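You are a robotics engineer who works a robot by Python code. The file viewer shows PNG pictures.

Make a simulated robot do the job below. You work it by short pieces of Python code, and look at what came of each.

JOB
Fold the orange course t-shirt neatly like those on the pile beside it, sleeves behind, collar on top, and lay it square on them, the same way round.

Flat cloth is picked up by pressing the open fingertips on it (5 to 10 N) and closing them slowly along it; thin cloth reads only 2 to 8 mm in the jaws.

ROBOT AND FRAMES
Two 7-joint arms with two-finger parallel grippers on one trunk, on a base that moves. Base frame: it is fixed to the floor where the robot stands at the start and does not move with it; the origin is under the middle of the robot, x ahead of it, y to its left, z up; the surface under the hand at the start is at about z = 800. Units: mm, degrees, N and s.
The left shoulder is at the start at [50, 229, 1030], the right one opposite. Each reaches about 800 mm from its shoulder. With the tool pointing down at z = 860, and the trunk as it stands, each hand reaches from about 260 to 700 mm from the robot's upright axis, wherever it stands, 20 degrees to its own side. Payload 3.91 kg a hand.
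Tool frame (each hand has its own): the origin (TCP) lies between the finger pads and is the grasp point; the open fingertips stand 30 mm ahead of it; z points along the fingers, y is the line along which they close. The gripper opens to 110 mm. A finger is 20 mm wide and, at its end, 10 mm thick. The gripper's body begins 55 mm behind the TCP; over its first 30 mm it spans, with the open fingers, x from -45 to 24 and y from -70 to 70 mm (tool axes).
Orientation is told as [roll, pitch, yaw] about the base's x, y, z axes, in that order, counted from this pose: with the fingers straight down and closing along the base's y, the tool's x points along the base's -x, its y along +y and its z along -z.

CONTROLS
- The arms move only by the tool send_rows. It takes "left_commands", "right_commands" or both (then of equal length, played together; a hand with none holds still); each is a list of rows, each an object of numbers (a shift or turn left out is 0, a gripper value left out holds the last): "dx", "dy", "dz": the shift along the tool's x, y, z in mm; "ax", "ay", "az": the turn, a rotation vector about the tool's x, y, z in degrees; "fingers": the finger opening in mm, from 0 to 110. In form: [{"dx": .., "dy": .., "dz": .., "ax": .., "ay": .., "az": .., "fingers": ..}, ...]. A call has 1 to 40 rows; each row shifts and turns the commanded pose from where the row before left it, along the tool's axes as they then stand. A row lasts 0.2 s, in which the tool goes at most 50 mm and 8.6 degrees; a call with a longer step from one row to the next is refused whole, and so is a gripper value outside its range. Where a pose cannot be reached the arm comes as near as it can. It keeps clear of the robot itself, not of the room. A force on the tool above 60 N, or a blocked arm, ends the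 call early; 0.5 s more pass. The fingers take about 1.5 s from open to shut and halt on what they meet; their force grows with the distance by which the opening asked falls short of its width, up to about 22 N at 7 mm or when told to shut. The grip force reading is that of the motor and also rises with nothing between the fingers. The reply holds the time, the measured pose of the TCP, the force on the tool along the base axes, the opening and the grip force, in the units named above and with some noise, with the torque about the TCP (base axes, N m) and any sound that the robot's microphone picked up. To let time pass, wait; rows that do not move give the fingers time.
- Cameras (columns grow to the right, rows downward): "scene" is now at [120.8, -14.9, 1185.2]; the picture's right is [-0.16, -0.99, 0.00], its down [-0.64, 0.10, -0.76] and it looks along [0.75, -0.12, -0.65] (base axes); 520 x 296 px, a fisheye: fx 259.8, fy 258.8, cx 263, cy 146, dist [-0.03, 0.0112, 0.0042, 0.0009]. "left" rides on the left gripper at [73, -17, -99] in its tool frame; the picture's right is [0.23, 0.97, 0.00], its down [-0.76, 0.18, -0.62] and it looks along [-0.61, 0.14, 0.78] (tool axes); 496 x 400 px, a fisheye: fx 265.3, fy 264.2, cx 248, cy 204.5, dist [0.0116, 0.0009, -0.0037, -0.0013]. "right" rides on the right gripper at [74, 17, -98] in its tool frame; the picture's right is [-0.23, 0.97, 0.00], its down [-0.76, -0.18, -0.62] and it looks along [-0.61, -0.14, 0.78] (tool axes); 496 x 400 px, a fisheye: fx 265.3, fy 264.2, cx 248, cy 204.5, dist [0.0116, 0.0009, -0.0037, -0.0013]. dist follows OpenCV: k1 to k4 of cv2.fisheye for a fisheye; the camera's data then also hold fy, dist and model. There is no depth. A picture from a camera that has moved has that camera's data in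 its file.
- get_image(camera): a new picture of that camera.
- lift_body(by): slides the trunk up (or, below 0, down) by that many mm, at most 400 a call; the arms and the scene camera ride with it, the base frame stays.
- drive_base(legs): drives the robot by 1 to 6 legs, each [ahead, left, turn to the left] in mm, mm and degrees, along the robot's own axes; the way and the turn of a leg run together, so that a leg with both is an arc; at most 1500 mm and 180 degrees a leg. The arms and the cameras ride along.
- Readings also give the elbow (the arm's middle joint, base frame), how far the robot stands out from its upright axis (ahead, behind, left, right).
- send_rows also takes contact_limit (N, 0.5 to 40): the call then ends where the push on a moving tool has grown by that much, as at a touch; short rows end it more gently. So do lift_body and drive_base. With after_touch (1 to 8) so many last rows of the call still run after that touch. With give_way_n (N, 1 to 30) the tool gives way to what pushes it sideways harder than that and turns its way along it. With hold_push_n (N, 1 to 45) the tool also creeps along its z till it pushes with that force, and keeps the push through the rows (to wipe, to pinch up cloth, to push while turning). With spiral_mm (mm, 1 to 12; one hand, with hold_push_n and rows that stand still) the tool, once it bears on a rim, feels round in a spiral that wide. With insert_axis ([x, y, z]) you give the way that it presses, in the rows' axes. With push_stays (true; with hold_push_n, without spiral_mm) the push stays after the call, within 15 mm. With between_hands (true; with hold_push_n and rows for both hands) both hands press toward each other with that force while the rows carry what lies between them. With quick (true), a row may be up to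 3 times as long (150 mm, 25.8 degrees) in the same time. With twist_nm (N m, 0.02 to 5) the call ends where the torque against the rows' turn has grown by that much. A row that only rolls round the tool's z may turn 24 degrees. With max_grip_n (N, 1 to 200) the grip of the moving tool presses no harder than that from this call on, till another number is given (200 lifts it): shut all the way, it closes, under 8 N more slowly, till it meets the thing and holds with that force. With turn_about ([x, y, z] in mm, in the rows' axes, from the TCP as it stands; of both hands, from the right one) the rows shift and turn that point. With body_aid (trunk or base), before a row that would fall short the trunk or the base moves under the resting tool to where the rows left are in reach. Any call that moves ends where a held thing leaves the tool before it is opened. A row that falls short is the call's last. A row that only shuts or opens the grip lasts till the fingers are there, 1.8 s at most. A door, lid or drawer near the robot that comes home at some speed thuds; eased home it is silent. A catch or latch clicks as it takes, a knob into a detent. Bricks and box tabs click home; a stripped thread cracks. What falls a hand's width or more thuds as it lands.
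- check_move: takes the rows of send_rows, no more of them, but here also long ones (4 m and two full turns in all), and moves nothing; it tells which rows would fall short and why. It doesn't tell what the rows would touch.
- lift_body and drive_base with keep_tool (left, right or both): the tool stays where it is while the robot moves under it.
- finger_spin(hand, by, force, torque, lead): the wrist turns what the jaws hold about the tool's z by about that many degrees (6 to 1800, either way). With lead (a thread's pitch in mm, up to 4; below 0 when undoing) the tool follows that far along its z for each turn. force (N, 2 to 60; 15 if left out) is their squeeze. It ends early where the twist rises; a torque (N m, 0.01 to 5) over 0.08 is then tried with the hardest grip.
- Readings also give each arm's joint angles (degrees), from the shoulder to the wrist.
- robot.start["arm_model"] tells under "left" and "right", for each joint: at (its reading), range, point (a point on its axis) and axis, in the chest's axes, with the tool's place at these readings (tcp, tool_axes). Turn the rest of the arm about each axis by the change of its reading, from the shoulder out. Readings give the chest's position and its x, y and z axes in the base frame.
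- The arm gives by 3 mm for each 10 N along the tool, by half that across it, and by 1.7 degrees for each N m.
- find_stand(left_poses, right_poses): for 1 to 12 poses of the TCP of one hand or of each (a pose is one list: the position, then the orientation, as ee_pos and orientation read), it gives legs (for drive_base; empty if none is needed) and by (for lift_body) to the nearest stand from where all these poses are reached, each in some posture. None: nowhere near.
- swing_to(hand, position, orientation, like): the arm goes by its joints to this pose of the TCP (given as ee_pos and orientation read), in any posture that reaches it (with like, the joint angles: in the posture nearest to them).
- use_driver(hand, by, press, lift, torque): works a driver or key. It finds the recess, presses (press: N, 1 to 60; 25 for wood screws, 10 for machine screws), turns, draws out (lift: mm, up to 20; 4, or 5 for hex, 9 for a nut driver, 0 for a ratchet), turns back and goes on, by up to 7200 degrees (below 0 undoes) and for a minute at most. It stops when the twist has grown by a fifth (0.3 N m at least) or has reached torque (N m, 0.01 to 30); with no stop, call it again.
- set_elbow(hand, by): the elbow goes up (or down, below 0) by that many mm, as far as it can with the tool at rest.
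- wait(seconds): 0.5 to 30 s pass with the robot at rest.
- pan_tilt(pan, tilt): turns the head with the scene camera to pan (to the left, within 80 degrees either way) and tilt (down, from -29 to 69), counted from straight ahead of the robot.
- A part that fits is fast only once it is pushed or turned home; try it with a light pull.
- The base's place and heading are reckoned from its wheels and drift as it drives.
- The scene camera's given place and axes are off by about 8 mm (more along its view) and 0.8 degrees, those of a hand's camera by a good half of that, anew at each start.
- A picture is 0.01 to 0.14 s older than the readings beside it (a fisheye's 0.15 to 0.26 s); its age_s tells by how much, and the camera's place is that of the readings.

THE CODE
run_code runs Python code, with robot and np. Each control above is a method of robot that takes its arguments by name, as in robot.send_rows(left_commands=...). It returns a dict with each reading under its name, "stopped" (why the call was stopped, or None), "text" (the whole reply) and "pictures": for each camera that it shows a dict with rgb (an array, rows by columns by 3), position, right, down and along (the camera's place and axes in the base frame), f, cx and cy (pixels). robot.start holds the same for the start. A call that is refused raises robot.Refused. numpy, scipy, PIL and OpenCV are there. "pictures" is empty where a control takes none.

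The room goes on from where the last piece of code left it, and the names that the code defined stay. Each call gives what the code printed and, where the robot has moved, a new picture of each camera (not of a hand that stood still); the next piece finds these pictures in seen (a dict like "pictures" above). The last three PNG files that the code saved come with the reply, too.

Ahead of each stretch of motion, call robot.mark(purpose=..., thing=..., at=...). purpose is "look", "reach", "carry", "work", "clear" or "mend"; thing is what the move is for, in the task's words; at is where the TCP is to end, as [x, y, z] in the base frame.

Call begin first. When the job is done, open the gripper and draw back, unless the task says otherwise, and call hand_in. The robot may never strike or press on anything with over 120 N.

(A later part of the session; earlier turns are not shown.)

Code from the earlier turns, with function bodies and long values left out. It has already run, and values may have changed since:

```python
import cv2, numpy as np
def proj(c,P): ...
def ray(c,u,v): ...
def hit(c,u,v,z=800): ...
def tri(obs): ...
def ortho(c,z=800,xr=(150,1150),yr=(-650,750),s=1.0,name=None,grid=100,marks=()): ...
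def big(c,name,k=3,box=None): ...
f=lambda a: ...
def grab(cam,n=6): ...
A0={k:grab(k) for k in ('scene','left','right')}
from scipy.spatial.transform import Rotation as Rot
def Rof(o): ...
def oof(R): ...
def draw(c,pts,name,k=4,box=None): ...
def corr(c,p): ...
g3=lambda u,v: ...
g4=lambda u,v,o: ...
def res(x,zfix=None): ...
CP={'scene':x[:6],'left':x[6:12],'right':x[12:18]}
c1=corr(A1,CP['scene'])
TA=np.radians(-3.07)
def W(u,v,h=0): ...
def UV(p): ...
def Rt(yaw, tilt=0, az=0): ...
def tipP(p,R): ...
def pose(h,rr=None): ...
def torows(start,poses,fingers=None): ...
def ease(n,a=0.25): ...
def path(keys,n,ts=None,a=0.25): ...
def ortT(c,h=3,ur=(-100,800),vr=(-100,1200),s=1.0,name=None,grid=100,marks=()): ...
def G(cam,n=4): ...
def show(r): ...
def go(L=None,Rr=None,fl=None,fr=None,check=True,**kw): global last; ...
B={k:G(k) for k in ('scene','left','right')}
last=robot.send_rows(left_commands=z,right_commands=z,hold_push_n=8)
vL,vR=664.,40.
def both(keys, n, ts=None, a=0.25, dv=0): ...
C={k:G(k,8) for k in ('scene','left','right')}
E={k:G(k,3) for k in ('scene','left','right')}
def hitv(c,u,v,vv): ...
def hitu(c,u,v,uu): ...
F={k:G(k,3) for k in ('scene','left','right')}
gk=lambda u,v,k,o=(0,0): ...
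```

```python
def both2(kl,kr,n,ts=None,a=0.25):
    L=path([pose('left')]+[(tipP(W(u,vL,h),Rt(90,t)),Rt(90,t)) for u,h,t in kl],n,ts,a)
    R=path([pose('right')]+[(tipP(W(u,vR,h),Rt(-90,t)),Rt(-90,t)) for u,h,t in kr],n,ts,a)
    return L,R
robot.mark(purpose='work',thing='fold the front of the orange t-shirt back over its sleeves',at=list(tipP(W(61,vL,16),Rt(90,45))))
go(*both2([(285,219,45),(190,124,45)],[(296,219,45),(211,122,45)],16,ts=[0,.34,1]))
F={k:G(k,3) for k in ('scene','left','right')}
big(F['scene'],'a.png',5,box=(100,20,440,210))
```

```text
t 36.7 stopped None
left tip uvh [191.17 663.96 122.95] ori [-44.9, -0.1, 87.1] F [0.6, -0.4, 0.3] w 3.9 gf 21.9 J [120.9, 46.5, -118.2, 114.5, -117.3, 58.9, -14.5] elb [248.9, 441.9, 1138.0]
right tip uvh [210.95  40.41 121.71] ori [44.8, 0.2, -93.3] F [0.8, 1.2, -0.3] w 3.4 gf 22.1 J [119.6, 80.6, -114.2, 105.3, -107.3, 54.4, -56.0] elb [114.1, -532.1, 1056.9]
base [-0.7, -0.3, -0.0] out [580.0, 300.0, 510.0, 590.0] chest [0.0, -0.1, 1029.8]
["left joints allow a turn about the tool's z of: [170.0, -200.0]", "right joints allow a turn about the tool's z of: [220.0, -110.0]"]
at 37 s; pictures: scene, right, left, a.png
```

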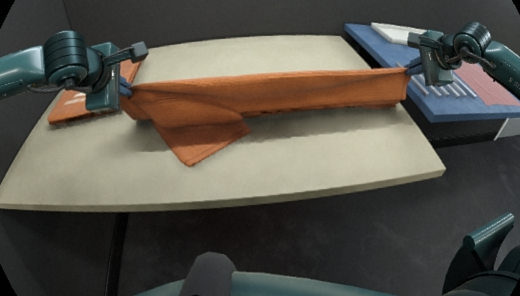

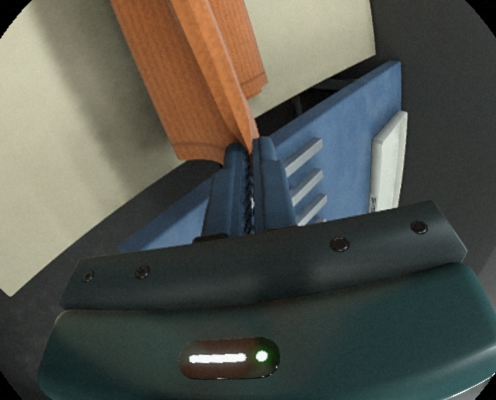

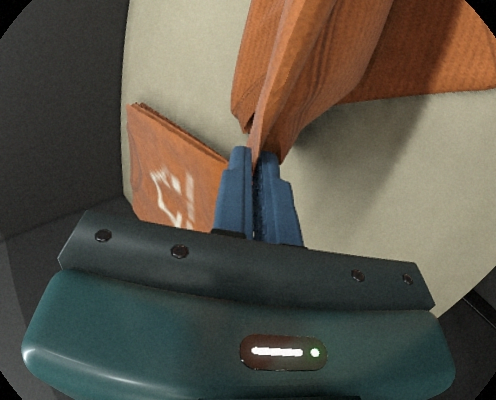

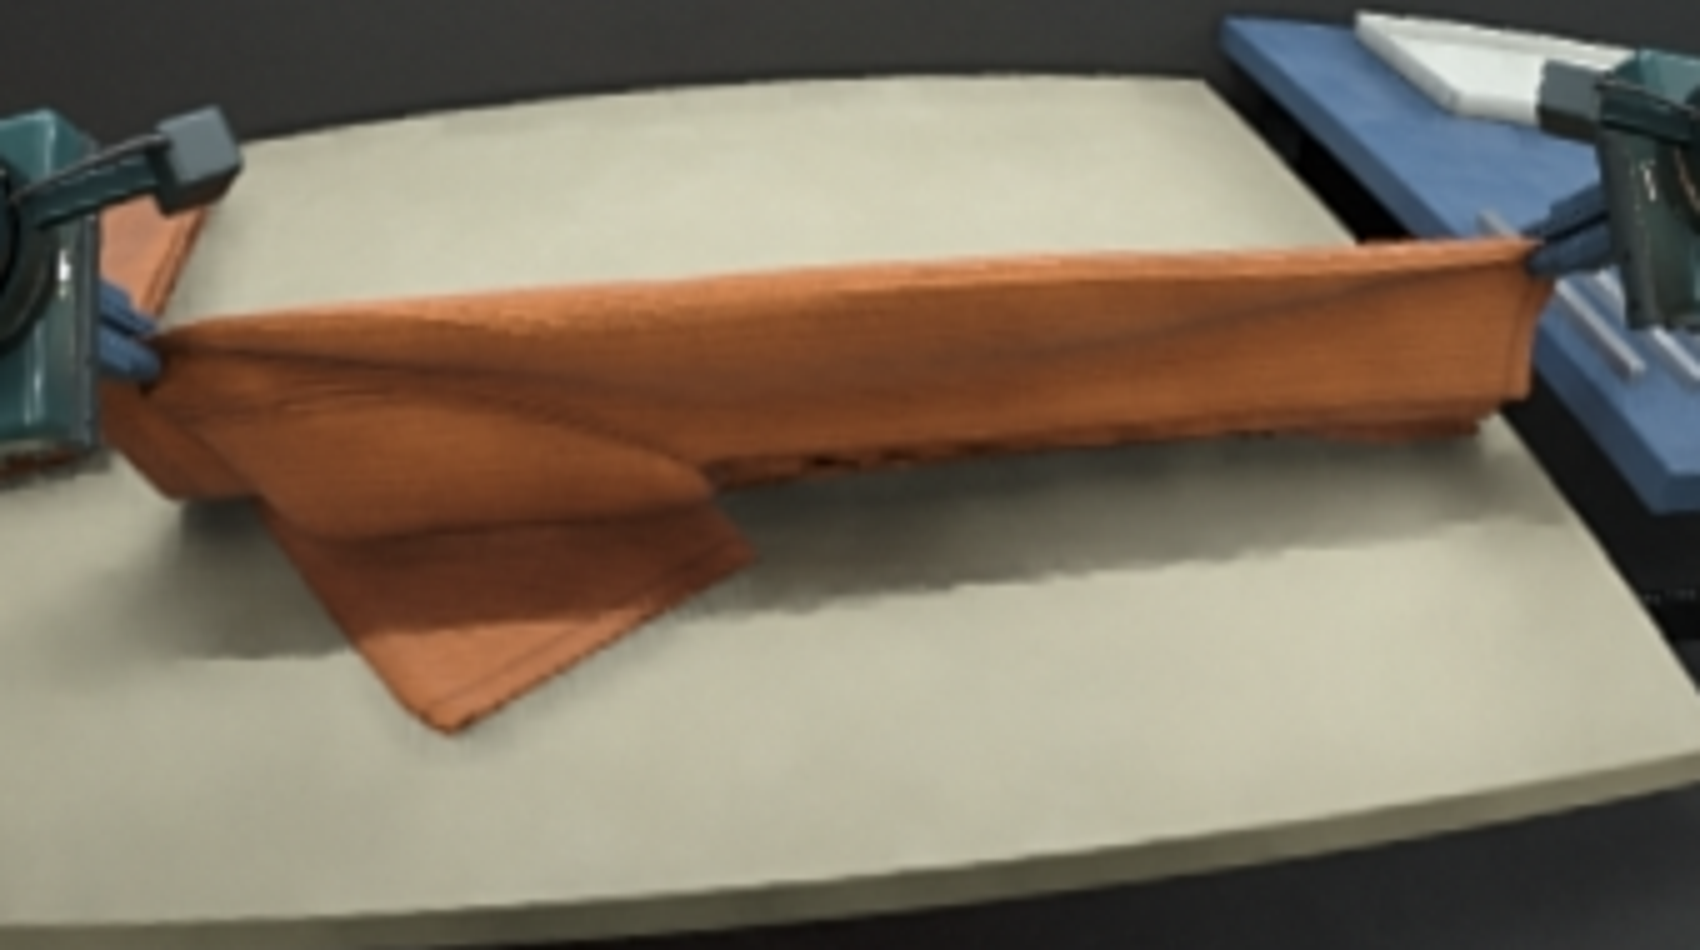

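```python
go(*both2([(130,68,43),(62,16,40)],[(156,72,43),(92,16,40)],14,ts=[0,.48,1]))
F={k:G(k,4) for k in ('scene','left','right')}
ortT(F['scene'],h=10,ur=(-50,500),vr=(-50,850),s=1.5,name='b.png',grid=50)
big(F['scene'],'a.png',5,box=(100,20,440,210))
```

```text
t 40.4 stopped None
left tip uvh [ 61.95 664.22  15.89] ori [-40.2, 0.0, 86.9] F [0.8, -0.4, 0.6] w 3.9 gf 22.1 J [111.9, 55.5, -125.4, 139.5, -138.3, 67.0, 4.7] elb [230.0, 475.2, 1088.9]
right tip uvh [92.44 40.06 16.62] ori [40.0, -0.1, -93.0] F [1.4, 1.3, -0.4] w 3.4 gf 22.0 J [115.8, 101.9, -121.9, 126.0, -120.7, 53.6, -53.3] elb [12.0, -536.1, 1000.0]
base [-0.7, -0.3, -0.0] out [450.0, 300.0, 540.0, 600.0] chest [0.0, -0.1, 1029.8]
["left joints allow a turn about the tool's z of: [190.0, -230.0]", "right joints allow a turn about the tool's z of: [230.0, -120.0]"]
at 41 s; pictures: scene, right, left, b.png, a.png
```

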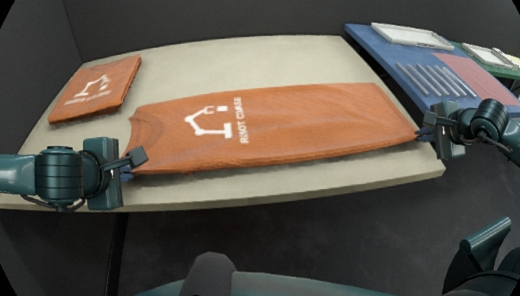

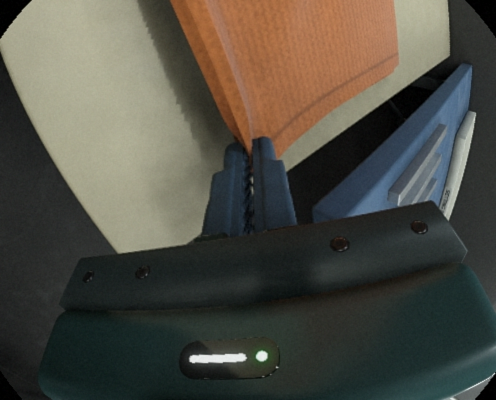

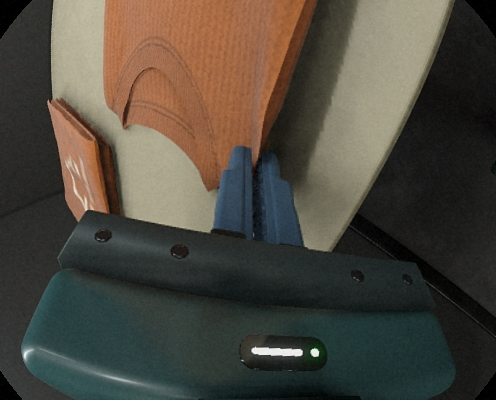

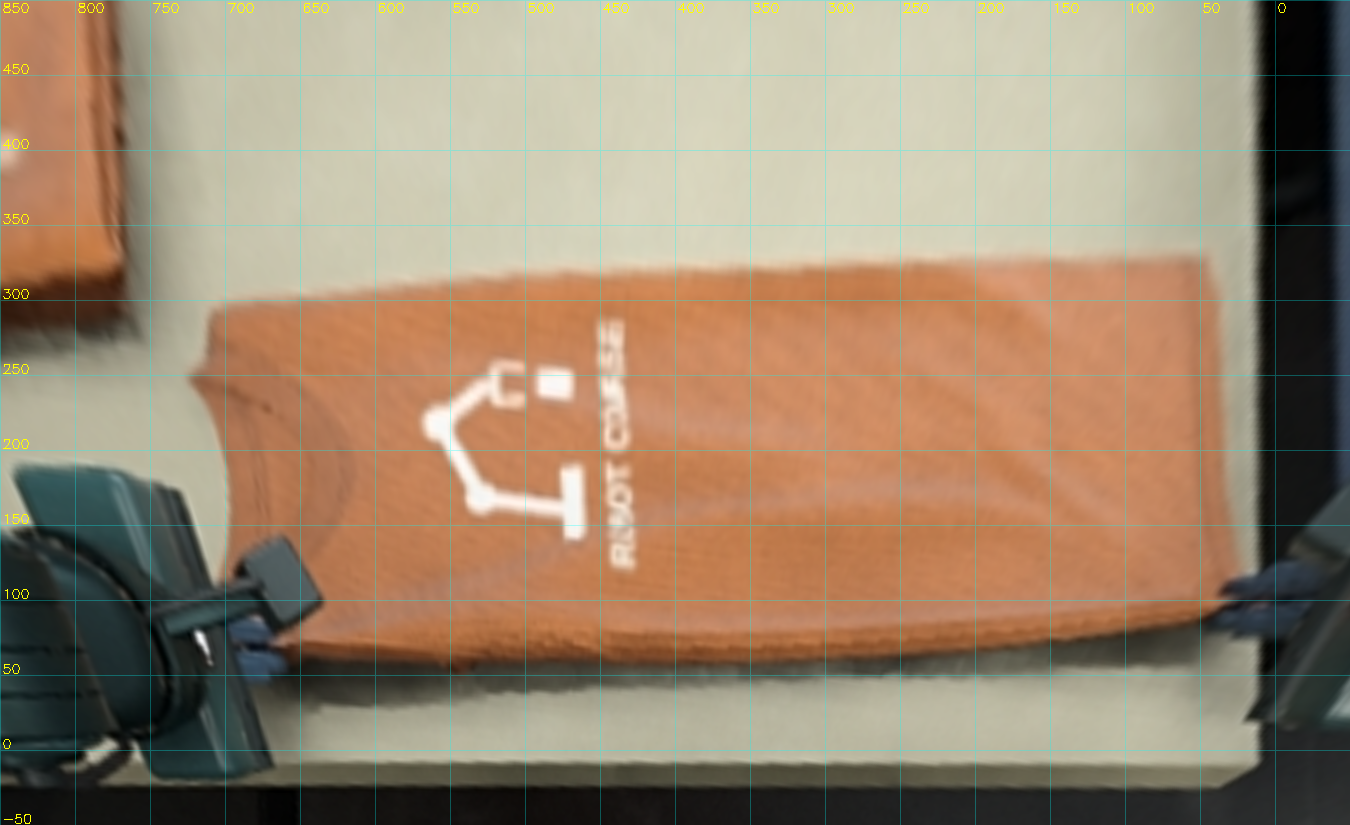

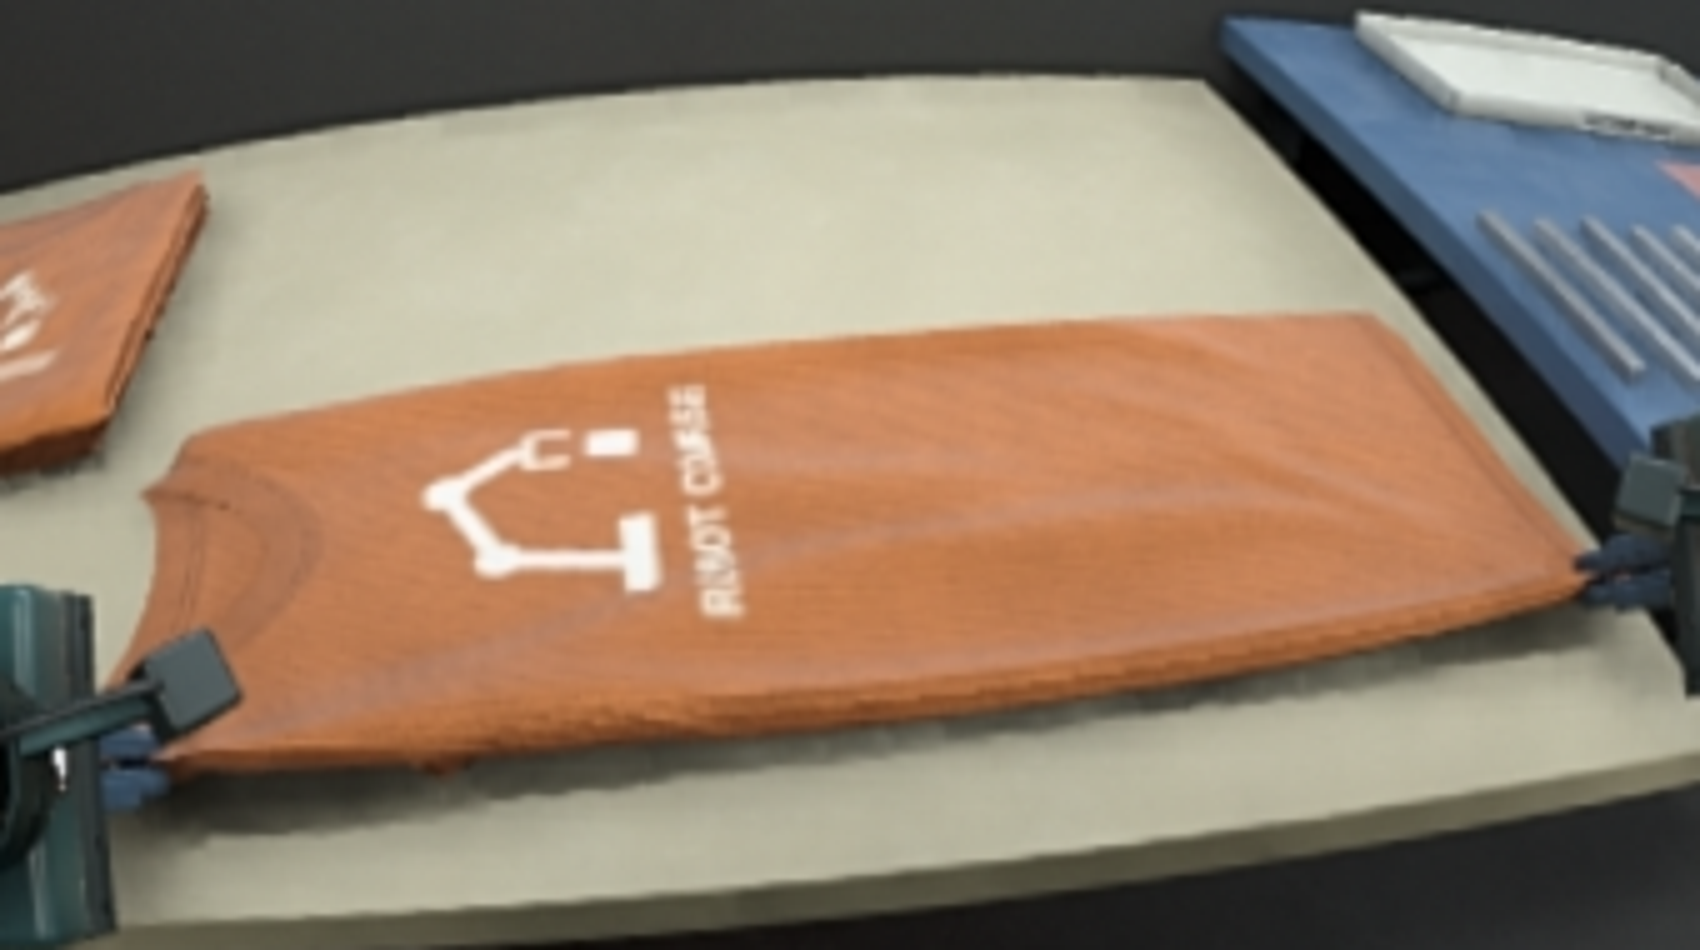

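```python
print('kneeL',tri([(C['left'],*g3(1295,290)),(E['left'],*gk(950,475,4,(230,0)))]))
print('kneeR',tri([(C['left'],*g3(1375,40)),(E['left'],*gk(1040,175,4,(230,0)))]))
print('kneeR2',tri([(C['right'],*g3(130,95)),(E['right'],*gk(60,250,4))]))
AM=robot.start['arm_model']
def fk(h,q):
    m=AM[h]; R=np.eye(3); t=np.zeros(3); pts=[]; axs=[]
    for i in range(7):
        p=np.array(m['point'][i]); a=np.array(m['axis'][i]); a=a/np.linalg.norm(a)
        pts.append(R@p+t); axs.append(R@a)
        Q=Rot.from_rotvec(a*np.radians(q[i]-m['at'][i])).as_matrix()
        t=t+R@(p-Q@p); R=R@Q
    return R@np.array(m['tcp'])+t, R@np.array(m['tool_axes']).T, np.array(pts), np.array(axs)
for h in ('left','right'):
    p,R,pts,_=fk(h,last[h+'_joint angles']); print(p+last['chest position'],last[h+'_ee_pos'],oof(R),last[h+'_orientation'],pts[3]+last['chest position'],last[h+'_elbow'])
# walls from the corner line
print(UV(hit(C['left'],*g3(1130,562),0)),UV(hit(C['left'],*g3(1480,722),0)))
print('corner',UV(tri([(C['left'],*g3(200,615)),(c1,*g3(772,62))])[0]))
big(E['left'],'a.png',3); big(E['right'],'b.png',3)
```

```text
kneeL (array([170.31, 137.95, 456.07]), [array([-0.3,  0.8]), array([ 0.3, -0.7])])
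kneeR (array([ 190.39, -129.72,  489.25]), [array([-0.4,  1.9]), array([ 0.2, -1.8])])
kneeR2 (array([ 199.01, -168.97,  524.76]), [array([0.5, 2.3]), array([-0.4, -2.1])])
[415.5  194.46 838.77] [415.6, 194.7, 838.8] [-40.24  -0.    86.94] [-40.2, 0.0, 86.9] [ 229.71  475.21 1089.56] [230.0, 475.2, 1088.9]
[ 412.58 -430.44  839.5 ] [412.7, -430.2, 839.6] [ 40.02  -0.04 -93.06] [40.0, -0.1, -93.0] [  12.05 -535.95  999.7 ] [12.0, -536.1, 1000.0]
[-401.79 1154.92 -800.  ] [-1497.97  1174.54  -800.  ]
corner [ 743.83 1132.9    -0.99]
at 41 s; pictures: a.png, b.png
```

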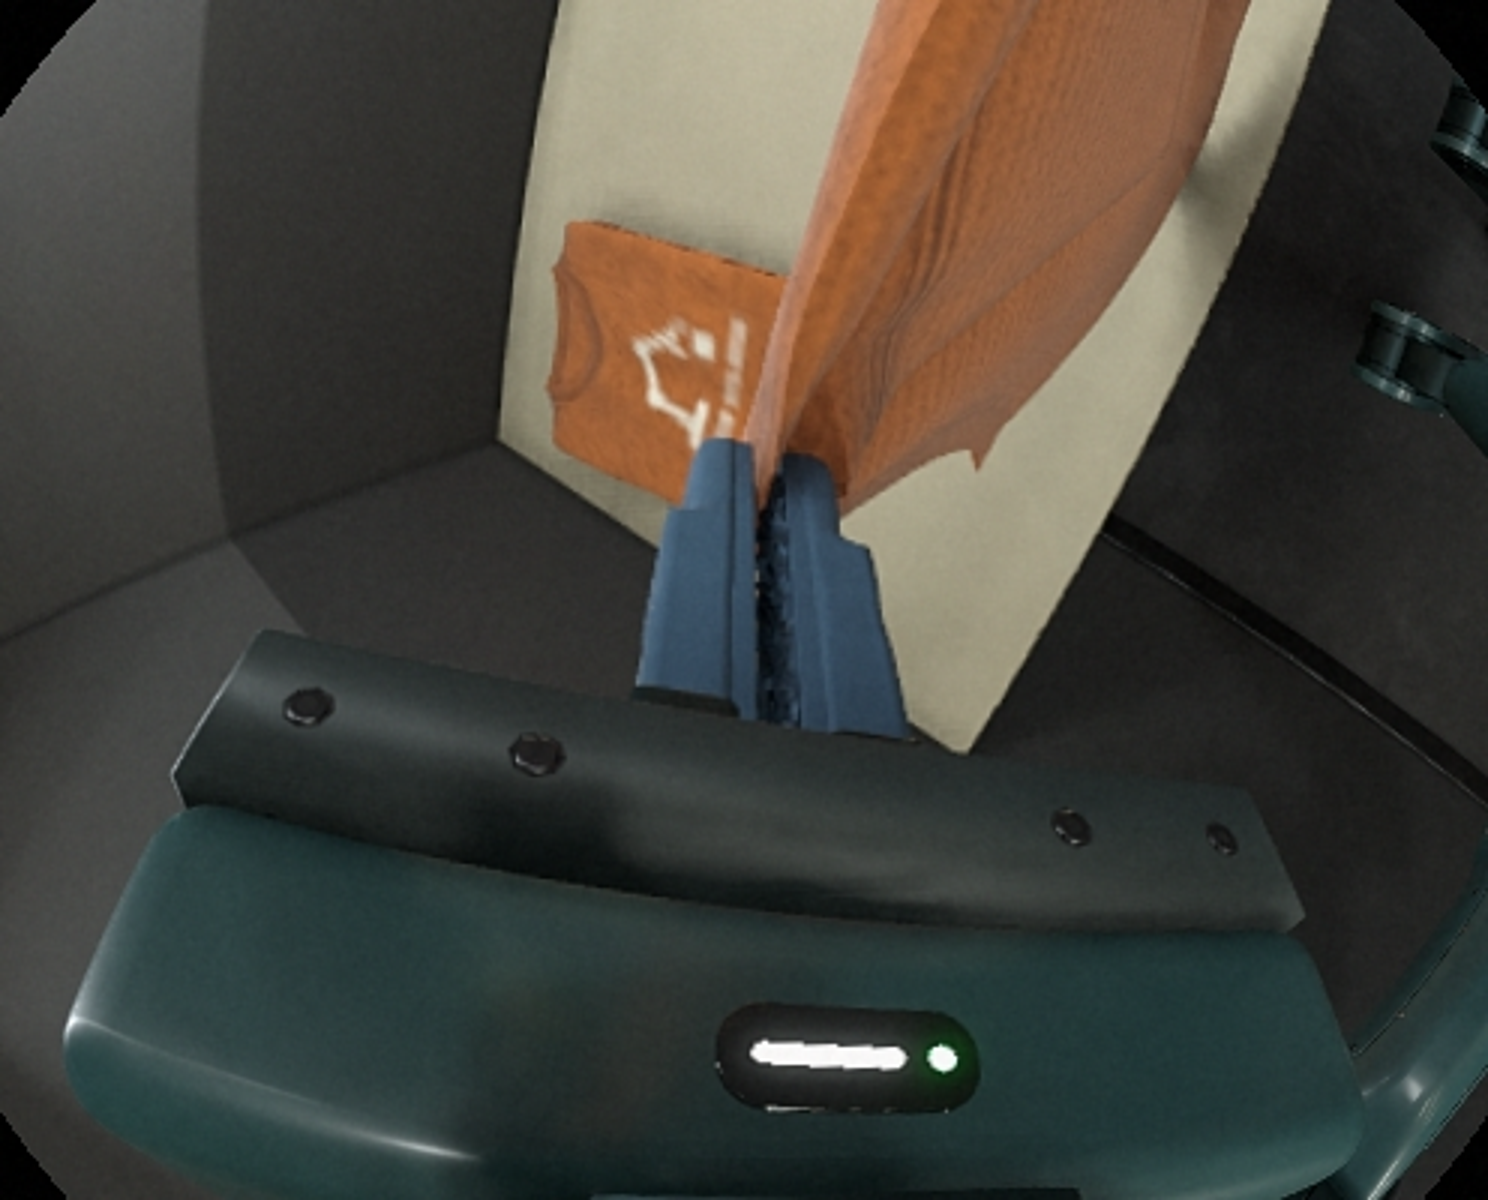

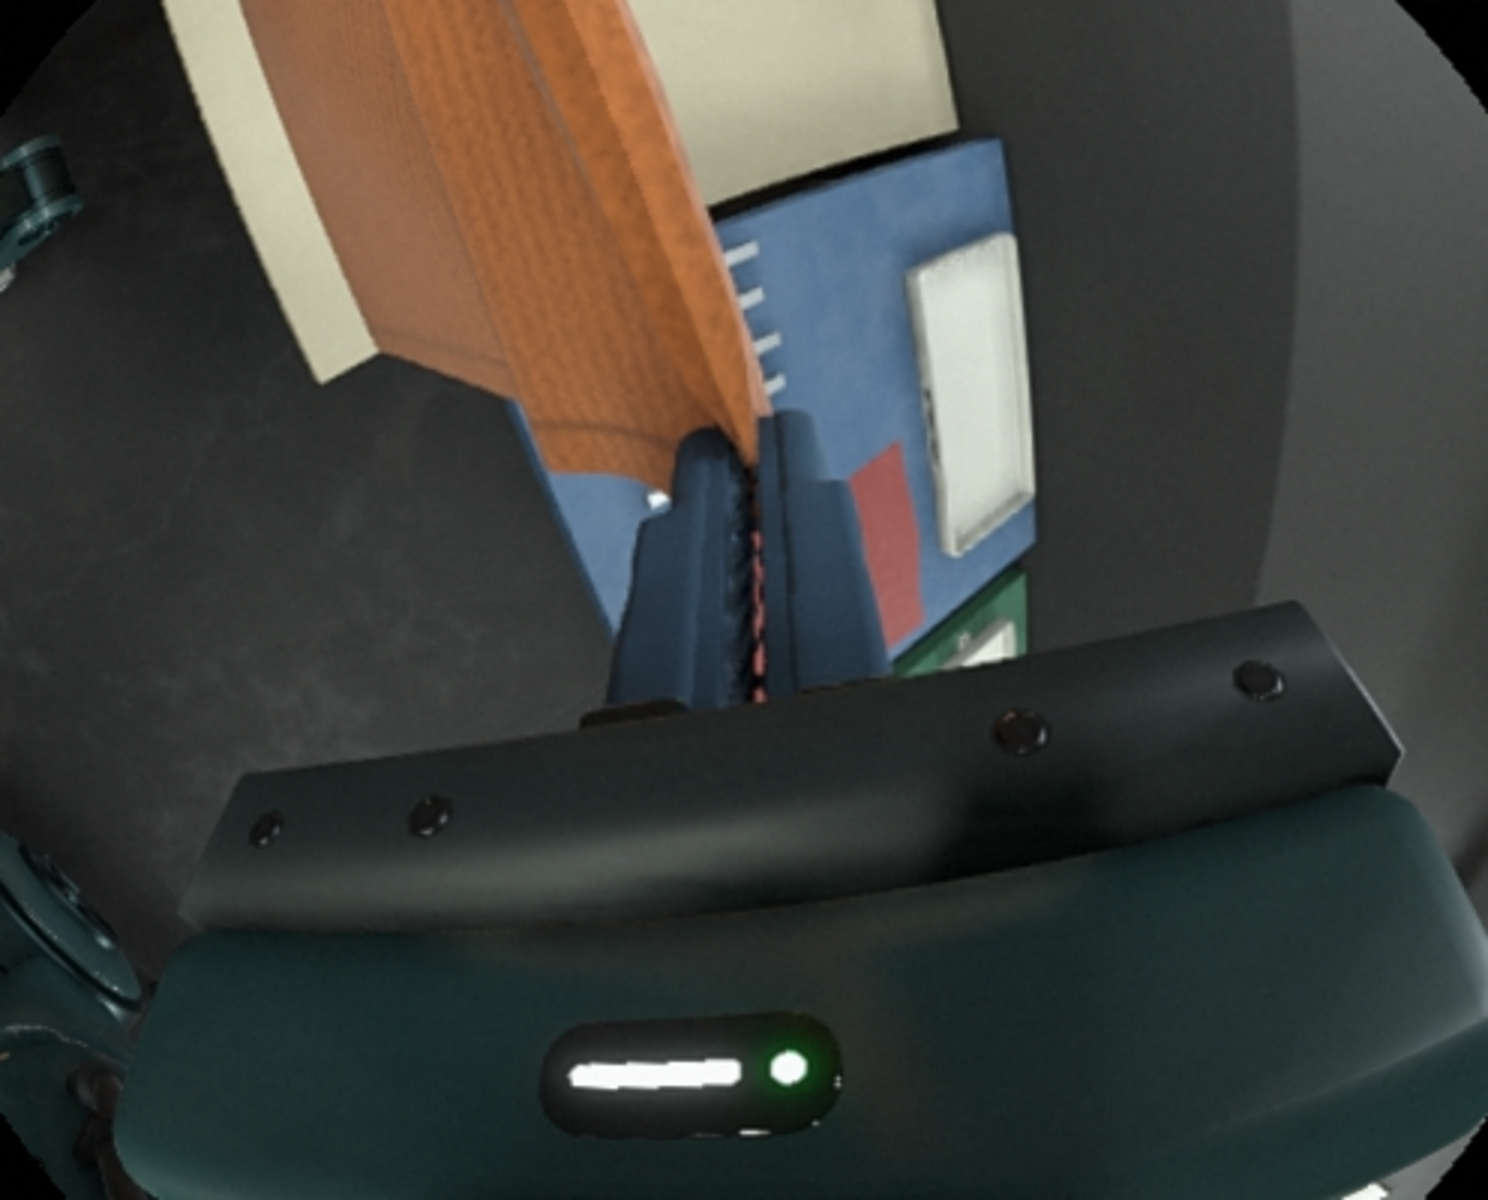

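```python
def ikstep(h,q,p,R,it=30,lam=0.02):
    q=np.array(q,float); rg=np.array(AM[h]['range'])
    for _ in range(it):
        P,Q,pts,axs=fk(h,q)
        e=np.r_[(p-P)/1000,Rot.from_matrix(R@Q.T).as_rotvec()*0.25]
        if np.abs(e).max()<1e-5: break
        J=np.vstack([np.cross(axs,(P-pts)/1000).T,axs.T*0.25])
        free=np.ones(7,bool)
        for _2 in range(3):
            Jf=J*free; dq=Jf.T@np.linalg.solve(Jf@Jf.T+lam**2*0.01*np.eye(6),e)
            dq=np.degrees(dq); m=np.abs(dq).max()
            if m>10: dq*=10/m
            bad=((q+dq<rg[:,0])&(dq<0))|((q+dq>rg[:,1])&(dq>0))
            if not (bad&free).any(): break
            free&=~bad
        q=np.clip(q+dq*free,rg[:,0],rg[:,1])
    P,Q,pts,_=fk(h,q)
    return q,np.linalg.norm(P-p),np.degrees(Rot.from_matrix(R@Q.T).magnitude())
# does the arm keep its elbow, as a least-motion solver would?
seq=[[100.2,24.1,-112.7,62.8,-73.1,77.6,-58.2],[125.4,19.1,-104.2,49.1,-68.8,100.0,-63.6],[156.0,34.5,-94.2,77.3,-68.4,105.4,-47.3],[119.0,25.2,-108.1,63.1,-90.2,59.8,-52.4],[120.9,46.5,-118.2,114.5,-117.3,58.9,-14.5],[111.9,55.5,-125.4,139.5,-138.3,67.0,4.7]]
for a,b in zip(seq[:-1],seq[1:]):
    q=np.array(a)
    for p,R in path([fk('left',a)[:2],fk('left',b)[:2]],20): q,e1,e2=ikstep('left',q,p,R)
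    print(q,np.array(b))
def baseT(uc,vc,hd,zc):
    Rb=Rot.from_euler('z',np.radians(hd)+TA).as_matrix(); t=W(uc,vc); t[2]=zc
    return Rb,t
def loc(B,p,R): return B[0].T@(p-B[1]),B[0].T@R
def sols(h,B,p,R,n=60,seed=0):
    rng=np.random.default_rng(seed); rg=np.array(AM[h]['range']); out=[]
    pl,Rl=loc(B,p,R)
    for _ in range(n):
        q,e1,e2=ikstep(h,rng.uniform(rg[:,0],rg[:,1]),pl,Rl,it=60)
        if e1<1 and e2<0.5:
            el=UV(B[0]@fk(h,q)[2][3]+B[1]); out.append((q,el,np.minimum(q-rg[:,0],rg[:,1]-q).min()))
    return out
B2_=baseT(-185,750,10,1180)
for h,vv,uu in (('left',963,305),('right',818,319)):
    for yaw in (95.5,-84.5):
        R=Rt(yaw,45,5.5); ss=sols(h,B2_,tipP(W(uu,vv,45),R),R,n=30)
        print(h,yaw)
        for q,el,m in sorted(ss,key=lambda s:s[1][2])[:8]: print('  ',q.round(),el.round(),round(m))
```

```text
[ 125.69   19.03 -104.92   49.1   -68.2    99.73  -63.71] [ 125.4   19.1 -104.2   49.1  -68.8  100.   -63.6]
[156.    34.5  -94.21  77.3  -68.4  105.4  -47.3 ] [156.   34.5 -94.2  77.3 -68.4 105.4 -47.3]
[ 118.3    25.4  -106.71   63.1   -91.28   60.48  -52.41] [ 119.    25.2 -108.1   63.1  -90.2   59.8  -52.4]
[ 121.27   46.36 -118.66  114.5  -117.2    58.64  -14.34] [ 120.9   46.5 -118.2  114.5 -117.3   58.9  -14.5]
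[ 112.42   55.29 -125.97  139.5  -138.3    66.75    5.  ] [ 111.9   55.5 -125.4  139.5 -138.3   67.     4.7]
left 95.5
   [  3. -19.  -5. 112. -15. -71.  83.] [-123.  891.   88.] 4
   [  3. -20.  -4. 112. -15. -71.  81.] [-122.  885.   90.] 3
   [ 59.  41. -89. 112.  16. -69. 171.] [   3. 1205.  253.] 1
   [  60.   41.  -89.  112. -164.   69.   -9.] [   3. 1205.  254.] 0
   [  61.   41.  -90.  112. -163.   69.   -8.] [   5. 1205.  258.] 1
   [  61.   41.  -91.  112. -163.   69.   -7.] [   7. 1206.  261.] 1
   [  81.   37. -115.  112. -160.   64.    9.] [  45. 1198.  331.] 4
   [  86.   35. -120.  112.   21.  -62. -166.] [  54. 1191.  350.] 6
left -84.5
   [  8.   5. -21. 112.  -6. -75. -72.] [-116. 1013.   76.] 28
   [ 14.  16. -31. 112.  -1. -76. -58.] [-100. 1075.   93.] 32
   [   3.  -22.   -2.  112.  -16.  -70. -101.] [-121.  873.   95.] 1
   [ 40.  37. -66. 112.  11. -73. -25.] [ -36. 1184.  187.] 32
   [  59.   41.  -88.  112. -164.   69.  171.] [   2. 1205.  252.] 0
   [  60.   41.  -90.  112. -164.   69.  172.] [   5. 1205.  257.] 0
   [  80.   37. -113.  112. -160.   64. -172.] [  43. 1199.  327.] 0
   [ 105.   18. -147.  112.   22.  -53.   42.] [  97. 1119.  442.] 0
right 95.5
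   [  8. -15. -29. 102. -33. -76. -61.] [-57. 633.  88.] 8
   [  5. -21. -25. 102. 144.  73. 114.] [-76. 656.  95.] 2
   [ 25.   5. -51. 102. -14. -87. -36.] [ 45. 545. 103.] 28
   [ 59.  18. -90. 102.  14. -87.   1.] [172. 504. 225.] 28
   [  66.   17.  -98.  102. -161.   85. -172.] [188. 508. 256.] 0
   [  66.   17.  -98.  102. -161.   85. -172.] [188. 508. 256.] 0
   [  67.   17.  -98.  102. -160.   85. -171.] [189. 509. 258.] 1
   [  89.    9. -123.  102.   35.  -74.   30.] [213. 554. 362.] 24
right -84.5
   [ 12.  -8. -35. 102. 152.  80. -54.] [-28. 603.  85.] 12
   [ 15.  -4. -39. 102. 156.  83. -49.] [ -9. 585.  86.] 8
   [  6. -18. -27. 102. -35. -74. 116.] [-68. 647.  92.] 5
   [  5. -19. -26. 102. 145.  74. -65.] [-71. 650.  93.] 4
   [ 49.  17. -78. 102.   7. -89. 171.] [143. 504. 184.] 1
   [  63.   18.  -94.  102. -163.   87.    5.] [180. 506. 241.] 1
   [  70.   17. -102.  102.   22.  -84. -168.] [195. 513. 274.] 4
   [  81.   13. -114.  102. -151.   79.   22.] [209. 532. 322.] 13
at 41 s; pictures: none, as the robot has not moved
```

```python
def segd(a,b,c,d):
    s=np.linspace(0,1,12)[:,None]; A=a+(b-a)*s; Bq=c+(d-c)*s
    return np.linalg.norm(A[:,None]-Bq[None],axis=2).min()
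SEP=140
def pair(u,v,h,az,tilt,sep=None):
    # az: direction in which the print faces (table frame); returns left, right poses, both cameras outward
    sep=sep or SEP; lat=np.array([-np.sin(np.radians(az)),np.cos(np.radians(az))])*sep/2
    RL=Rt(az-90,tilt,az); RR=Rt(az+90,tilt,az)
    return (tipP(W(u+lat[0],v+lat[1],h),RL),RL),(tipP(W(u-lat[0],v-lat[1],h),RR),RR)
def interp(keys,n):
    K=np.array(keys,float); return [K[i]+(K[i+1]-K[i])*s for i in range(len(K)-1) for s in np.linspace(0,1,n+1)[1:]]
def plan(b1,b2,zc):
    B1=baseT(*b1,zc); Bb=baseT(*b2,zc)
    seg1=[[187,361,60,92,0],[187,361,0,92,0],[187,361,400,92,0+25]]
    out=[[loc(B1,*x) for x in pair(*k)] for k in [seg1[0]]+interp(seg1,8)]
    Bs=[B1]*len(out)
    seg2=[[655,923,385,5.5,88],[560,914,300,5.5,70],[312,891,45,5.5,45],[270,887,130,5.5,40]]
    o2=[[loc(Bb,*x) for x in pair(*k)] for k in [seg2[0]]+interp(seg2,8)]
    mid=[loc(Bb,*x) for x in pair(400,860,400,5.5,55)]
    m=list(zip(*[path([out[-1][i],mid[i],o2[0][i]],16,a=0) for i in (0,1)]))
    return out+m+o2,Bs+[None]*len(m)+[Bb]*len(o2),B1
def run(h,q,pl,Bs):
    i=0 if h=='left' else 1; rg=np.array(AM[h]['range']); Q=[];err=0;els=[]
    for P,B in zip(pl,Bs):
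        q,e1,e2=ikstep(h,q,*P[i]); err=max(err,e1,e2*3); Q.append(q)
        if B is not None: els.append(UV(B[0]@fk(h,q)[2][3]+B[1]))
    Q=np.array(Q); els=np.array(els)
    mg=np.minimum(Q-rg[:,0],rg[:,1]-Q).min(0)
    low=min([e[2] for e in els if e[0]>-90]+[999])
    return Q,err,mg,els[:,1].max(),low
b1=(-255,150,35); b2=(-180,750,10)
pl,Bs,B1=plan(b1,b2,1200)
for i,h in enumerate(('left','right')):
    ss=sols(h,B1,*pair(187,361,60,92,0)[i],n=40)
    for q,el,m in sorted([s for s in ss if s[0][5]<0],key=lambda s:s[1][2]):
        Q,err,mg,vm,low=run(h,q,pl,Bs)
        print(h,q.round(),'err',round(err,1),'margins',mg.round(),'elbow vmax',round(vm),'low',round(low),'end',Q[-9].round())
```

```text
left [  40.   -6.  -48.   85.   28. -114.   22.] err 0.0 margins [ 49.  16.  33.  18.  63.   0. 121.] elbow vmax 1217 low 334 end [  77.   37. -114.  111.   17.  -64.   10.]
left [ 61.   5. -76.  85.  60. -97.  41.] err 0.0 margins [ 47.  16.  31.  18.  60.   2. 120.] elbow vmax 1215 low 341 end [  79.   36. -116.  111.   17.  -63.   12.]
left [ 67.   7. -84.  85.  67. -91.  44.] err 0.0 margins [ 46.  16.  29.  18.  59.   3. 120.] elbow vmax 1214 low 345 end [  80.   35. -118.  111.   18.  -63.   13.]
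left [ 103.   -5. -130.   85.  111.  -52.   44.] err 0.0 margins [ 28.  12.  10.  18.  38.  18. 124.] elbow vmax 1172 low 409 end [  95.   26. -137.  111.   20.  -58.   31.]
left [ 114.  -16. -146.   85.  138.  -39.   31.] err 0.0 margins [ 17.   6.   0.  18.  24.  26. 130.] elbow vmax 1128 low 441 end [ 101.   18. -147.  111.   20.  -54.   42.]
right [  41.  -23.   11.   72.  -26. -110. -150.] err 189.8 margins [31.  0.  0.  2.  0.  1.  1.] elbow vmax 718 low 183 end [ 71. -23. -86.   7.  33. -63. -24.]
right [  49.   10.  -39.   72.   36. -107. -114.] err 0.7 margins [83.  8. 76.  6. 90.  0. 56.] elbow vmax 683 low 170 end [ 40.  14. -71. 100.  -1. -88. -15.]
right [  57.   17.  -56.   72.   53.  -99. -105.] err 0.7 margins [82.  8. 75.  6. 89.  1. 64.] elbow vmax 683 low 173 end [ 41.  14. -72. 100.  -1. -88. -14.]
at 41 s; pictures: none, as the robot has not moved
```

```python
def swivel(h,q,dz,n=40):
    # self-motion: move the elbow by dz (as far as it goes), tool at rest
    rg=np.array(AM[h]['range']); p,R,pts,_=fk(h,q); z0=pts[3][2]; q=np.array(q,float)
    for _ in range(300):
        P,Q,pts,axs=fk(h,q)
        if (pts[3][2]-z0-dz)*np.sign(dz)>=0: break
        J=np.vstack([np.cross(axs,(P-pts)/1000).T,axs.T*0.25]); nv=np.linalg.svd(J)[2][-1]
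        g=fk(h,q+nv*0.5)[2][3][2]-pts[3][2]
        if abs(g)<0.01: break
        q2=q+nv*np.sign(g*dz)*1.5
        if (np.minimum(q2-rg[:,0],rg[:,1]-q2)<3).any(): break
        q=ikstep(h,q2,p,R)[0]
    return q
def runk(h,q,B,keys,n=8,pr=True):
    i=0 if h=='left' else 1; rg=np.array(AM[h]['range']); worst=99;vm=0
    for j,k in enumerate(interp(keys,n)):
        q,e1,e2=ikstep(h,q,*loc(B,*pair(*k)[i])); el=UV(B[0]@fk(h,q)[2][3]+B[1]); worst=min(worst,np.minimum(q-rg[:,0],rg[:,1]-q).min()); vm=max(vm,el[1])
        if pr and j%n==n-1: print('  ',h,k.round(),q.round(),'el',el.round(),'err',round(e1,1),'mg',round(worst),'vmax',round(vm))
    return q
for b2,zc in (((-180,750,10),1200),((-180,720,12),1250),((-170,700,15),1200)):
    Bb=baseT(*b2,zc); print(b2,zc)
    ss=sols('left',Bb,*pair(400,860,400,5.5,60)[0],n=20)
    ss=[s for s in ss if s[0][5]<0 and abs(s[0][4])<110]
    q=swivel('left',min(ss,key=lambda s:s[1][2])[0],-400); print(q.round())
    runk('left',q,Bb,[[400,860,400,5.5,60],[655,923,385,5.5,88],[560,914,300,5.5,70],[312,891,45,5.5,45],[270,887,130,5.5,40]])
    ss=sols('right',Bb,*pair(400,860,400,5.5,60)[1],n=20)
    ss=[s for s in ss if s[0][5]<0 and abs(s[0][4])<110]
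    q=min(ss,key=lambda s:s[1][2])[0]; print(q.round())
    runk('right',q,Bb,[[400,860,400,5.5,60],[655,923,385,5.5,88],[560,914,300,5.5,70],[312,891,45,5.5,45],[270,887,130,5.5,40]])
```

```text
(-180, 750, 10) 1200
[  52.  -17.  -12.  107.  -15. -101.  -85.]
   left [655. 923. 385.   6.  88.] [ 75. -11.  -3.  30. -23. -18. -68.] el [134. 978. 338.] err 0.0 mg 7 vmax 978
   left [560. 914. 300.   6.  70.] [ 52. -10.  -8.  71.  -9. -54. -82.] el [ 87. 975. 226.] err 0.0 mg 7 vmax 979
   left [312. 891.  45.   6.  45.] [  3.  -6. -13. 111. -11. -70. -83.] el [-130.  954.   93.] err 0.0 mg 7 vmax 979
   left [270. 887. 130.   6.  40.] [  8.  -9. -15. 126. -12. -95. -87.] el [-103.  943.  100.] err 0.0 mg 7 vmax 979
[  52.  -20.  -19.  105.  -26. -103.  -76.]
   right [655. 923. 385.   6.  88.] [ 83. -17. -18.  12. -59. -26. -16.] el [182. 681. 385.] err 2.2 mg 4 vmax 681
   right [560. 914. 300.   6.  70.] [ 53. -20. -11.  64. -33. -56. -63.] el [130. 684. 243.] err 0.0 mg 3 vmax 684
   right [312. 891.  45.   6.  45.] [  3. -21. -25. 100. -37. -69. -65.] el [-81. 655. 114.] err 0.0 mg 1 vmax 685
   right [270. 887. 130.   6.  40.] [  7. -22. -32. 114. -37. -93. -70.] el [-65. 668. 121.] err 0.0 mg 1 vmax 685
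(-180, 720, 12) 1250
[ 44. -13. -13. 108. -10. -95. -85.]
   left [655. 923. 385.   6.  88.] [ 80. -13.  30.  11. -63.  -2. -58.] el [130. 958. 412.] err 0.0 mg 9 vmax 963
   left [560. 914. 300.   6.  70.] [ 49.  -7.  -9.  67.  -5. -46. -83.] el [ 69. 965. 262.] err 0.0 mg 9 vmax 966
   left [312. 891.  45.   6.  45.] [  2.  -2. -13. 103.  -6. -60. -84.] el [-144.  948.  141.] err 0.0 mg 9 vmax 966
   left [270. 887. 130.   6.  40.] [  4.  -3. -13. 121.  -6. -85. -86.] el [-135.  943.  143.] err 0.0 mg 9 vmax 966
[ 43. -22. -21. 104. -31. -96. -74.]
   right [655. 923. 385.   6.  88.] [ 80. -17. -27.   9. -64. -27.  -2.] el [181. 666. 417.] err 9.5 mg 3 vmax 666
   right [560. 914. 300.   6.  70.] [ 51. -19. -15.  59. -37. -51. -53.] el [129. 658. 281.] err 0.0 mg 3 vmax 669
   right [312. 891.  45.   6.  45.] [  4. -19. -26.  89. -40. -63. -55.] el [-70. 621. 162.] err 0.0 mg 3 vmax 669
   right [270. 887. 130.   6.  40.] [  3. -23. -31. 106. -40. -83. -64.] el [-81. 640. 170.] err 0.0 mg 0 vmax 669
(-170, 700, 15) 1200
[  53.  -14.  -11.  106.   -7. -100.  -87.]
   left [655. 923. 385.   6.  88.] [ 86. -12.   1.   7. -22.  -5. -70.] el [129. 953. 396.] err 0.2 mg 5 vmax 953
   left [560. 914. 300.   6.  70.] [ 87. -12.   2.   5.  -9. -27. -83.] el [129. 951. 403.] err 74.8 mg 3 vmax 953
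   left [312. 891.  45.   6.  45.] [ 65. -14.   1.   5. -16. -50. -79.] el [110. 936. 292.] err 184.4 mg 3 vmax 953
   left [270. 887. 130.   6.  40.] [ 79. -14.   7.   5. -14. -78. -84.] el [127. 940. 363.] err 201.1 mg 3 vmax 953
[  52.  -23.  -19.  103.  -33. -103.  -74.]
   right [655. 923. 385.   6.  88.] [ 81. -16. -21.  17. -56. -32. -17.] el [198. 658. 373.] err 0.0 mg 2 vmax 666
   right [560. 914. 300.   6.  70.] [ 54. -18. -15.  64. -35. -60. -56.] el [152. 654. 244.] err 0.0 mg 2 vmax 666
   right [312. 891.  45.   6.  45.] [  6. -19. -29.  97. -41. -73. -55.] el [-47. 611. 114.] err 0.0 mg 2 vmax 666
   right [270. 887. 130.   6.  40.] [  9. -22. -35. 110. -40. -95. -61.] el [-38. 632. 124.] err 0.0 mg 1 vmax 666
at 41 s; pictures: none, as the robot has not moved
```

```python
def hity(c,u,v,y):
    d=ray(c,u,v); p=c['position']; return p+(y-p[1])/d[1]*d
for q in [(1295,290),(1350,320),(1420,350),(1487,385),(1487,320),(1487,455)]: print(q,hity(C['left'],*g3(*q),135))
for nm,c in (('C_l',C['left']),('C_r',C['right']),('E_l',E['left']),('E_r',E['right']),('s0',corr(A0['scene'],CP['scene'])),('s1',c1),('B',B['scene'])):
    o=[]
    for z in (600,700,800,900):
        for y in (-100,0,100):
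            xs=np.arange(400,-100,-5.); uv=proj(c,np.stack([xs,np.full_like(xs,y),np.full_like(xs,z)],1))
            H,Wd=c['rgb'].shape[:2]; ok=(uv[:,0]>0)&(uv[:,0]<Wd)&(uv[:,1]>0)&(uv[:,1]<H)
            ok=ok&np.array([c['rgb'][int(np.clip(b,0,H-1)),int(np.clip(a,0,Wd-1))].sum()>25 for a,b in uv])
            o.append(int(xs[ok].min()) if ok.any() else None)
    print(nm,o)
print(robot.find_stand(left_poses=[list(pair(655,923,385,5.5,88)[0][0])+list(oof(pair(655,923,385,5.5,88)[0][1]))],right_poses=[list(pair(655,923,385,5.5,88)[1][0])+list(oof(pair(655,923,385,5.5,88)[1][1]))]))
```

```text
(1295, 290) [174.09 135.   463.41]
(1350, 320) [132.37 135.   514.89]
(1420, 350) [-233.59  135.    152.78]
(1487, 385) [-1016.11   135.    -540.77]
(1487, 320) [ 881.79  135.   1588.19]
(1487, 455) [354.99 135.   999.35]
C_l [120, 80, 25, 285, 170, 115, None, 255, 200, None, 340, 290]
C_r [205, None, None, None, None, None, None, None, None, None, None, None]
E_l [190, 160, 115, 235, 185, 145, 300, 215, 175, None, 240, 200]
E_r [205, None, None, 285, None, None, None, None, None, None, None, None]
s0 [265, 285, 295, 240, 255, 265, 210, 230, 235, 180, 200, 205]
s1 [290, 250, 200, 265, 225, 180, 240, 205, 155, 215, 185, 135]
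B [210, 230, 240, 190, 210, 220, 170, 190, 200, 150, 170, 180]
{'stopped': None, 'text': 'legs: None\nby: None', 'legs': None, 'by': None, 'pictures': {}}
at 41 s; pictures: scene
```

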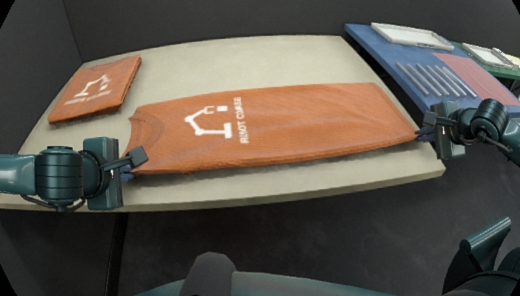

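```python
def P6(x): return [float(v) for v in list(x[0])+list(oof(x[1]))]
def fs(k,hands='lr',sep=None):
    a,b=pair(*k,sep=sep); kw={}
    if 'l' in hands: kw['left_poses']=[P6(a)]
    if 'r' in hands: kw['right_poses']=[P6(b)]
    o=robot.find_stand(**kw); s=''
    if o['legs']:
        x,y,hd=last['robot x, y, heading']
        for l in o['legs']:
            c,s_=np.cos(np.radians(hd)),np.sin(np.radians(hd)); x+=c*l[0]-s_*l[1]; y+=s_*l[0]+c*l[1]; hd+=l[2]
        s=(UV([x,y,800])[:2],hd+3)
    print(k,hands,o['legs'],o['by'],s)
for k in ([655,923,385,5.5,88],[600,923,385,5.5,88],[550,923,385,5.5,88],[312,891,45,5.5,45],[655,447,385,0,88],[700,447,385,0,88],[600,447,385,0,88]):
    for hands in ('l','r','lr'): fs(k,hands)
```

```text
[655, 923, 385, 5.5, 88] l [[225.0, 300.0, 0.0], [0.0, 0.0, -15.0]] 100.0 (array([-154.06,  758.84]), -12.0)
[655, 923, 385, 5.5, 88] r [[150.0, 225.0, 0.0], [0.0, 0.0, 60.0]] 100.0 (array([-224.94,  679.93]), 63.0)
[655, 923, 385, 5.5, 88] lr None None 
[600, 923, 385, 5.5, 88] l [[225.0, 225.0, 0.0]] 100.0 (array([-150.04,  683.95]), 3.0)
[600, 923, 385, 5.5, 88] r [[150.0, 150.0, 0.0], [0.0, 0.0, 60.0]] 100.0 (array([-220.92,  605.04]), 63.0)
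[600, 923, 385, 5.5, 88] lr [[225.0, 300.0, 0.0]] 100.0 (array([-154.06,  758.84]), 3.0)
[550, 923, 385, 5.5, 88] l [[225.0, 150.0, 0.0]] 0.0 (array([-146.03,  609.05]), 3.0)
[550, 923, 385, 5.5, 88] r [[150.0, 300.0, 0.0], [0.0, 0.0, 30.0]] 100.0 (array([-228.95,  754.82]), 33.0)
[550, 923, 385, 5.5, 88] lr [[225.0, 300.0, 0.0]] 100.0 (array([-154.06,  758.84]), 3.0)
[312, 891, 45, 5.5, 45] l [[75.0, 0.0, 0.0]] 0.0 (array([-287.78,  451.24]), 3.0)
[312, 891, 45, 5.5, 45] r [[150.0, 225.0, 0.0]] 0.0 (array([-224.94,  679.93]), 3.0)
[312, 891, 45, 5.5, 45] lr [[150.0, 225.0, 0.0]] 0.0 (array([-224.94,  679.93]), 3.0)
[655, 447, 385, 0, 88] l [[150.0, -150.0, 0.0], [0.0, 0.0, -30.0]] 100.0 (array([-204.85,  305.47]), -27.0)
[655, 447, 385, 0, 88] r [[150.0, 75.0, 0.0], [0.0, 0.0, 30.0]] 100.0 (array([-216.9 ,  530.14]), 33.0)
[655, 447, 385, 0, 88] lr [[225.0, 0.0, 0.0]] 100.0 (array([-137.99,  459.27]), 3.0)
[700, 447, 385, 0, 88] l [[150.0, 0.0, 0.0], [0.0, 0.0, -60.0]] 100.0 (array([-212.89,  455.25]), -57.0)
[700, 447, 385, 0, 88] r [[150.0, 0.0, 0.0], [0.0, 0.0, 60.0]] 0.0 (array([-212.89,  455.25]), 63.0)
[700, 447, 385, 0, 88] lr None None 
[600, 447, 385, 0, 88] l [[225.0, -75.0, 0.0]] 100.0 (array([-133.98,  384.38]), 3.0)
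[600, 447, 385, 0, 88] r [[225.0, 75.0, 0.0]] 0.0 (array([-142.01,  534.16]), 3.0)
[600, 447, 385, 0, 88] lr [[225.0, -75.0, 0.0]] 100.0 (array([-133.98,  384.38]), 3.0)
at 41 s; pictures: scene
```

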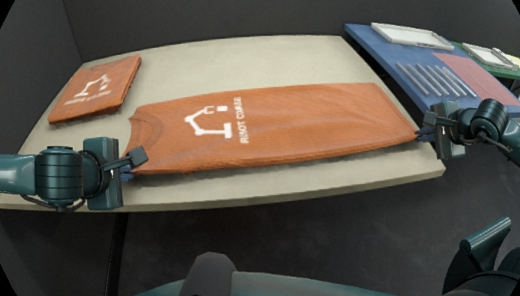

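```python
for k in ([400,-400,385,-60,88],[-400,-700,385,-90,88],[690,447,385,0,88],[750,447,385,0,88],[-300,1500,385,90,88],[-300,1650,385,90,88],[500,1000,385,0,88],[500,1100,385,0,88],[500,1200,385,0,88]):
    fs(k,'lr')
fs([800,447,385,0,88],'l'); fs([900,447,385,0,88],'l');fs([1000,447,385,0,88],'l')
```

```text
[400, -400, 385, -60, 88] lr [[225.0, -675.0, 0.0]] 0.0 (array([-101.84, -214.76]), 3.0)
[-400, -700, 385, -90, 88] lr [[-375.0, -825.0, 0.0]] 0.0 (array([-692.95, -396.68]), 3.0)
[690, 447, 385, 0, 88] lr None None 
[750, 447, 385, 0, 88] lr None None 
[-300, 1500, 385, 90, 88] lr [[75.0, 300.0, 0.0], [0.0, 0.0, 90.0]] 100.0 (array([-303.85,  750.8 ]), 93.0)
[-300, 1650, 385, 90, 88] lr None None 
[500, 1000, 385, 0, 88] lr [[225.0, 300.0, 0.0]] 100.0 (array([-154.06,  758.84]), 3.0)
[500, 1100, 385, 0, 88] lr None None 
[500, 1200, 385, 0, 88] lr None None 
[800, 447, 385, 0, 88] l [[150.0, -75.0, 0.0], [0.0, 0.0, -60.0]] 100.0 (array([-208.87,  380.36]), -57.0)
[900, 447, 385, 0, 88] l None None 
[1000, 447, 385, 0, 88] l None None
at 41 s; pictures: scene
```

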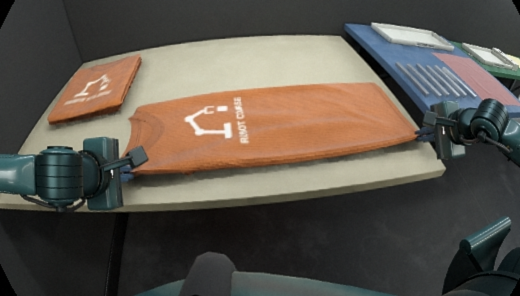

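```python
robot.mark(purpose='clear',thing='the orange t-shirt, folded to a strip',at=list(tipP(W(40,vL,90),Rt(90,25))))
def rel(h,yaw,vv,u0):
    R=Rt(yaw,40); k=lambda u,hh,t:(tipP(W(u,vv,hh),Rt(yaw,t)),Rt(yaw,t))
    P=[k(u0,17,40),k(u0,18,40),k(u0-1,19,40)]
    P+=path([P[-1],k(u0-28,46,38),k(u0-36,95,24)],9,ts=[0,.5,1])
    return P
fo=[10,16,18,20,23,26,30,36,42,48,54,60]
go(rel('left',90,vL,62),rel('right',-90,vR,92),fo,fo)
F={k:G(k,4) for k in ('scene','left','right')}
ortT(F['scene'],h=8,ur=(-50,500),vr=(-50,850),s=1.5,name='b.png',grid=50)
big(F['scene'],'a.png',5,box=(100,20,440,210))
```

```text
NOT SENT: left hand would fall short: row 7 (row 7: joint 4 at its end (1 is at the shoulder); short by 6.0 mm and 0.0 degrees; another posture of the arm reaches the last pose; with body_aid the robot looks for a place from which the rows are in reach)
at 41 s; pictures: scene, b.png, a.png
```

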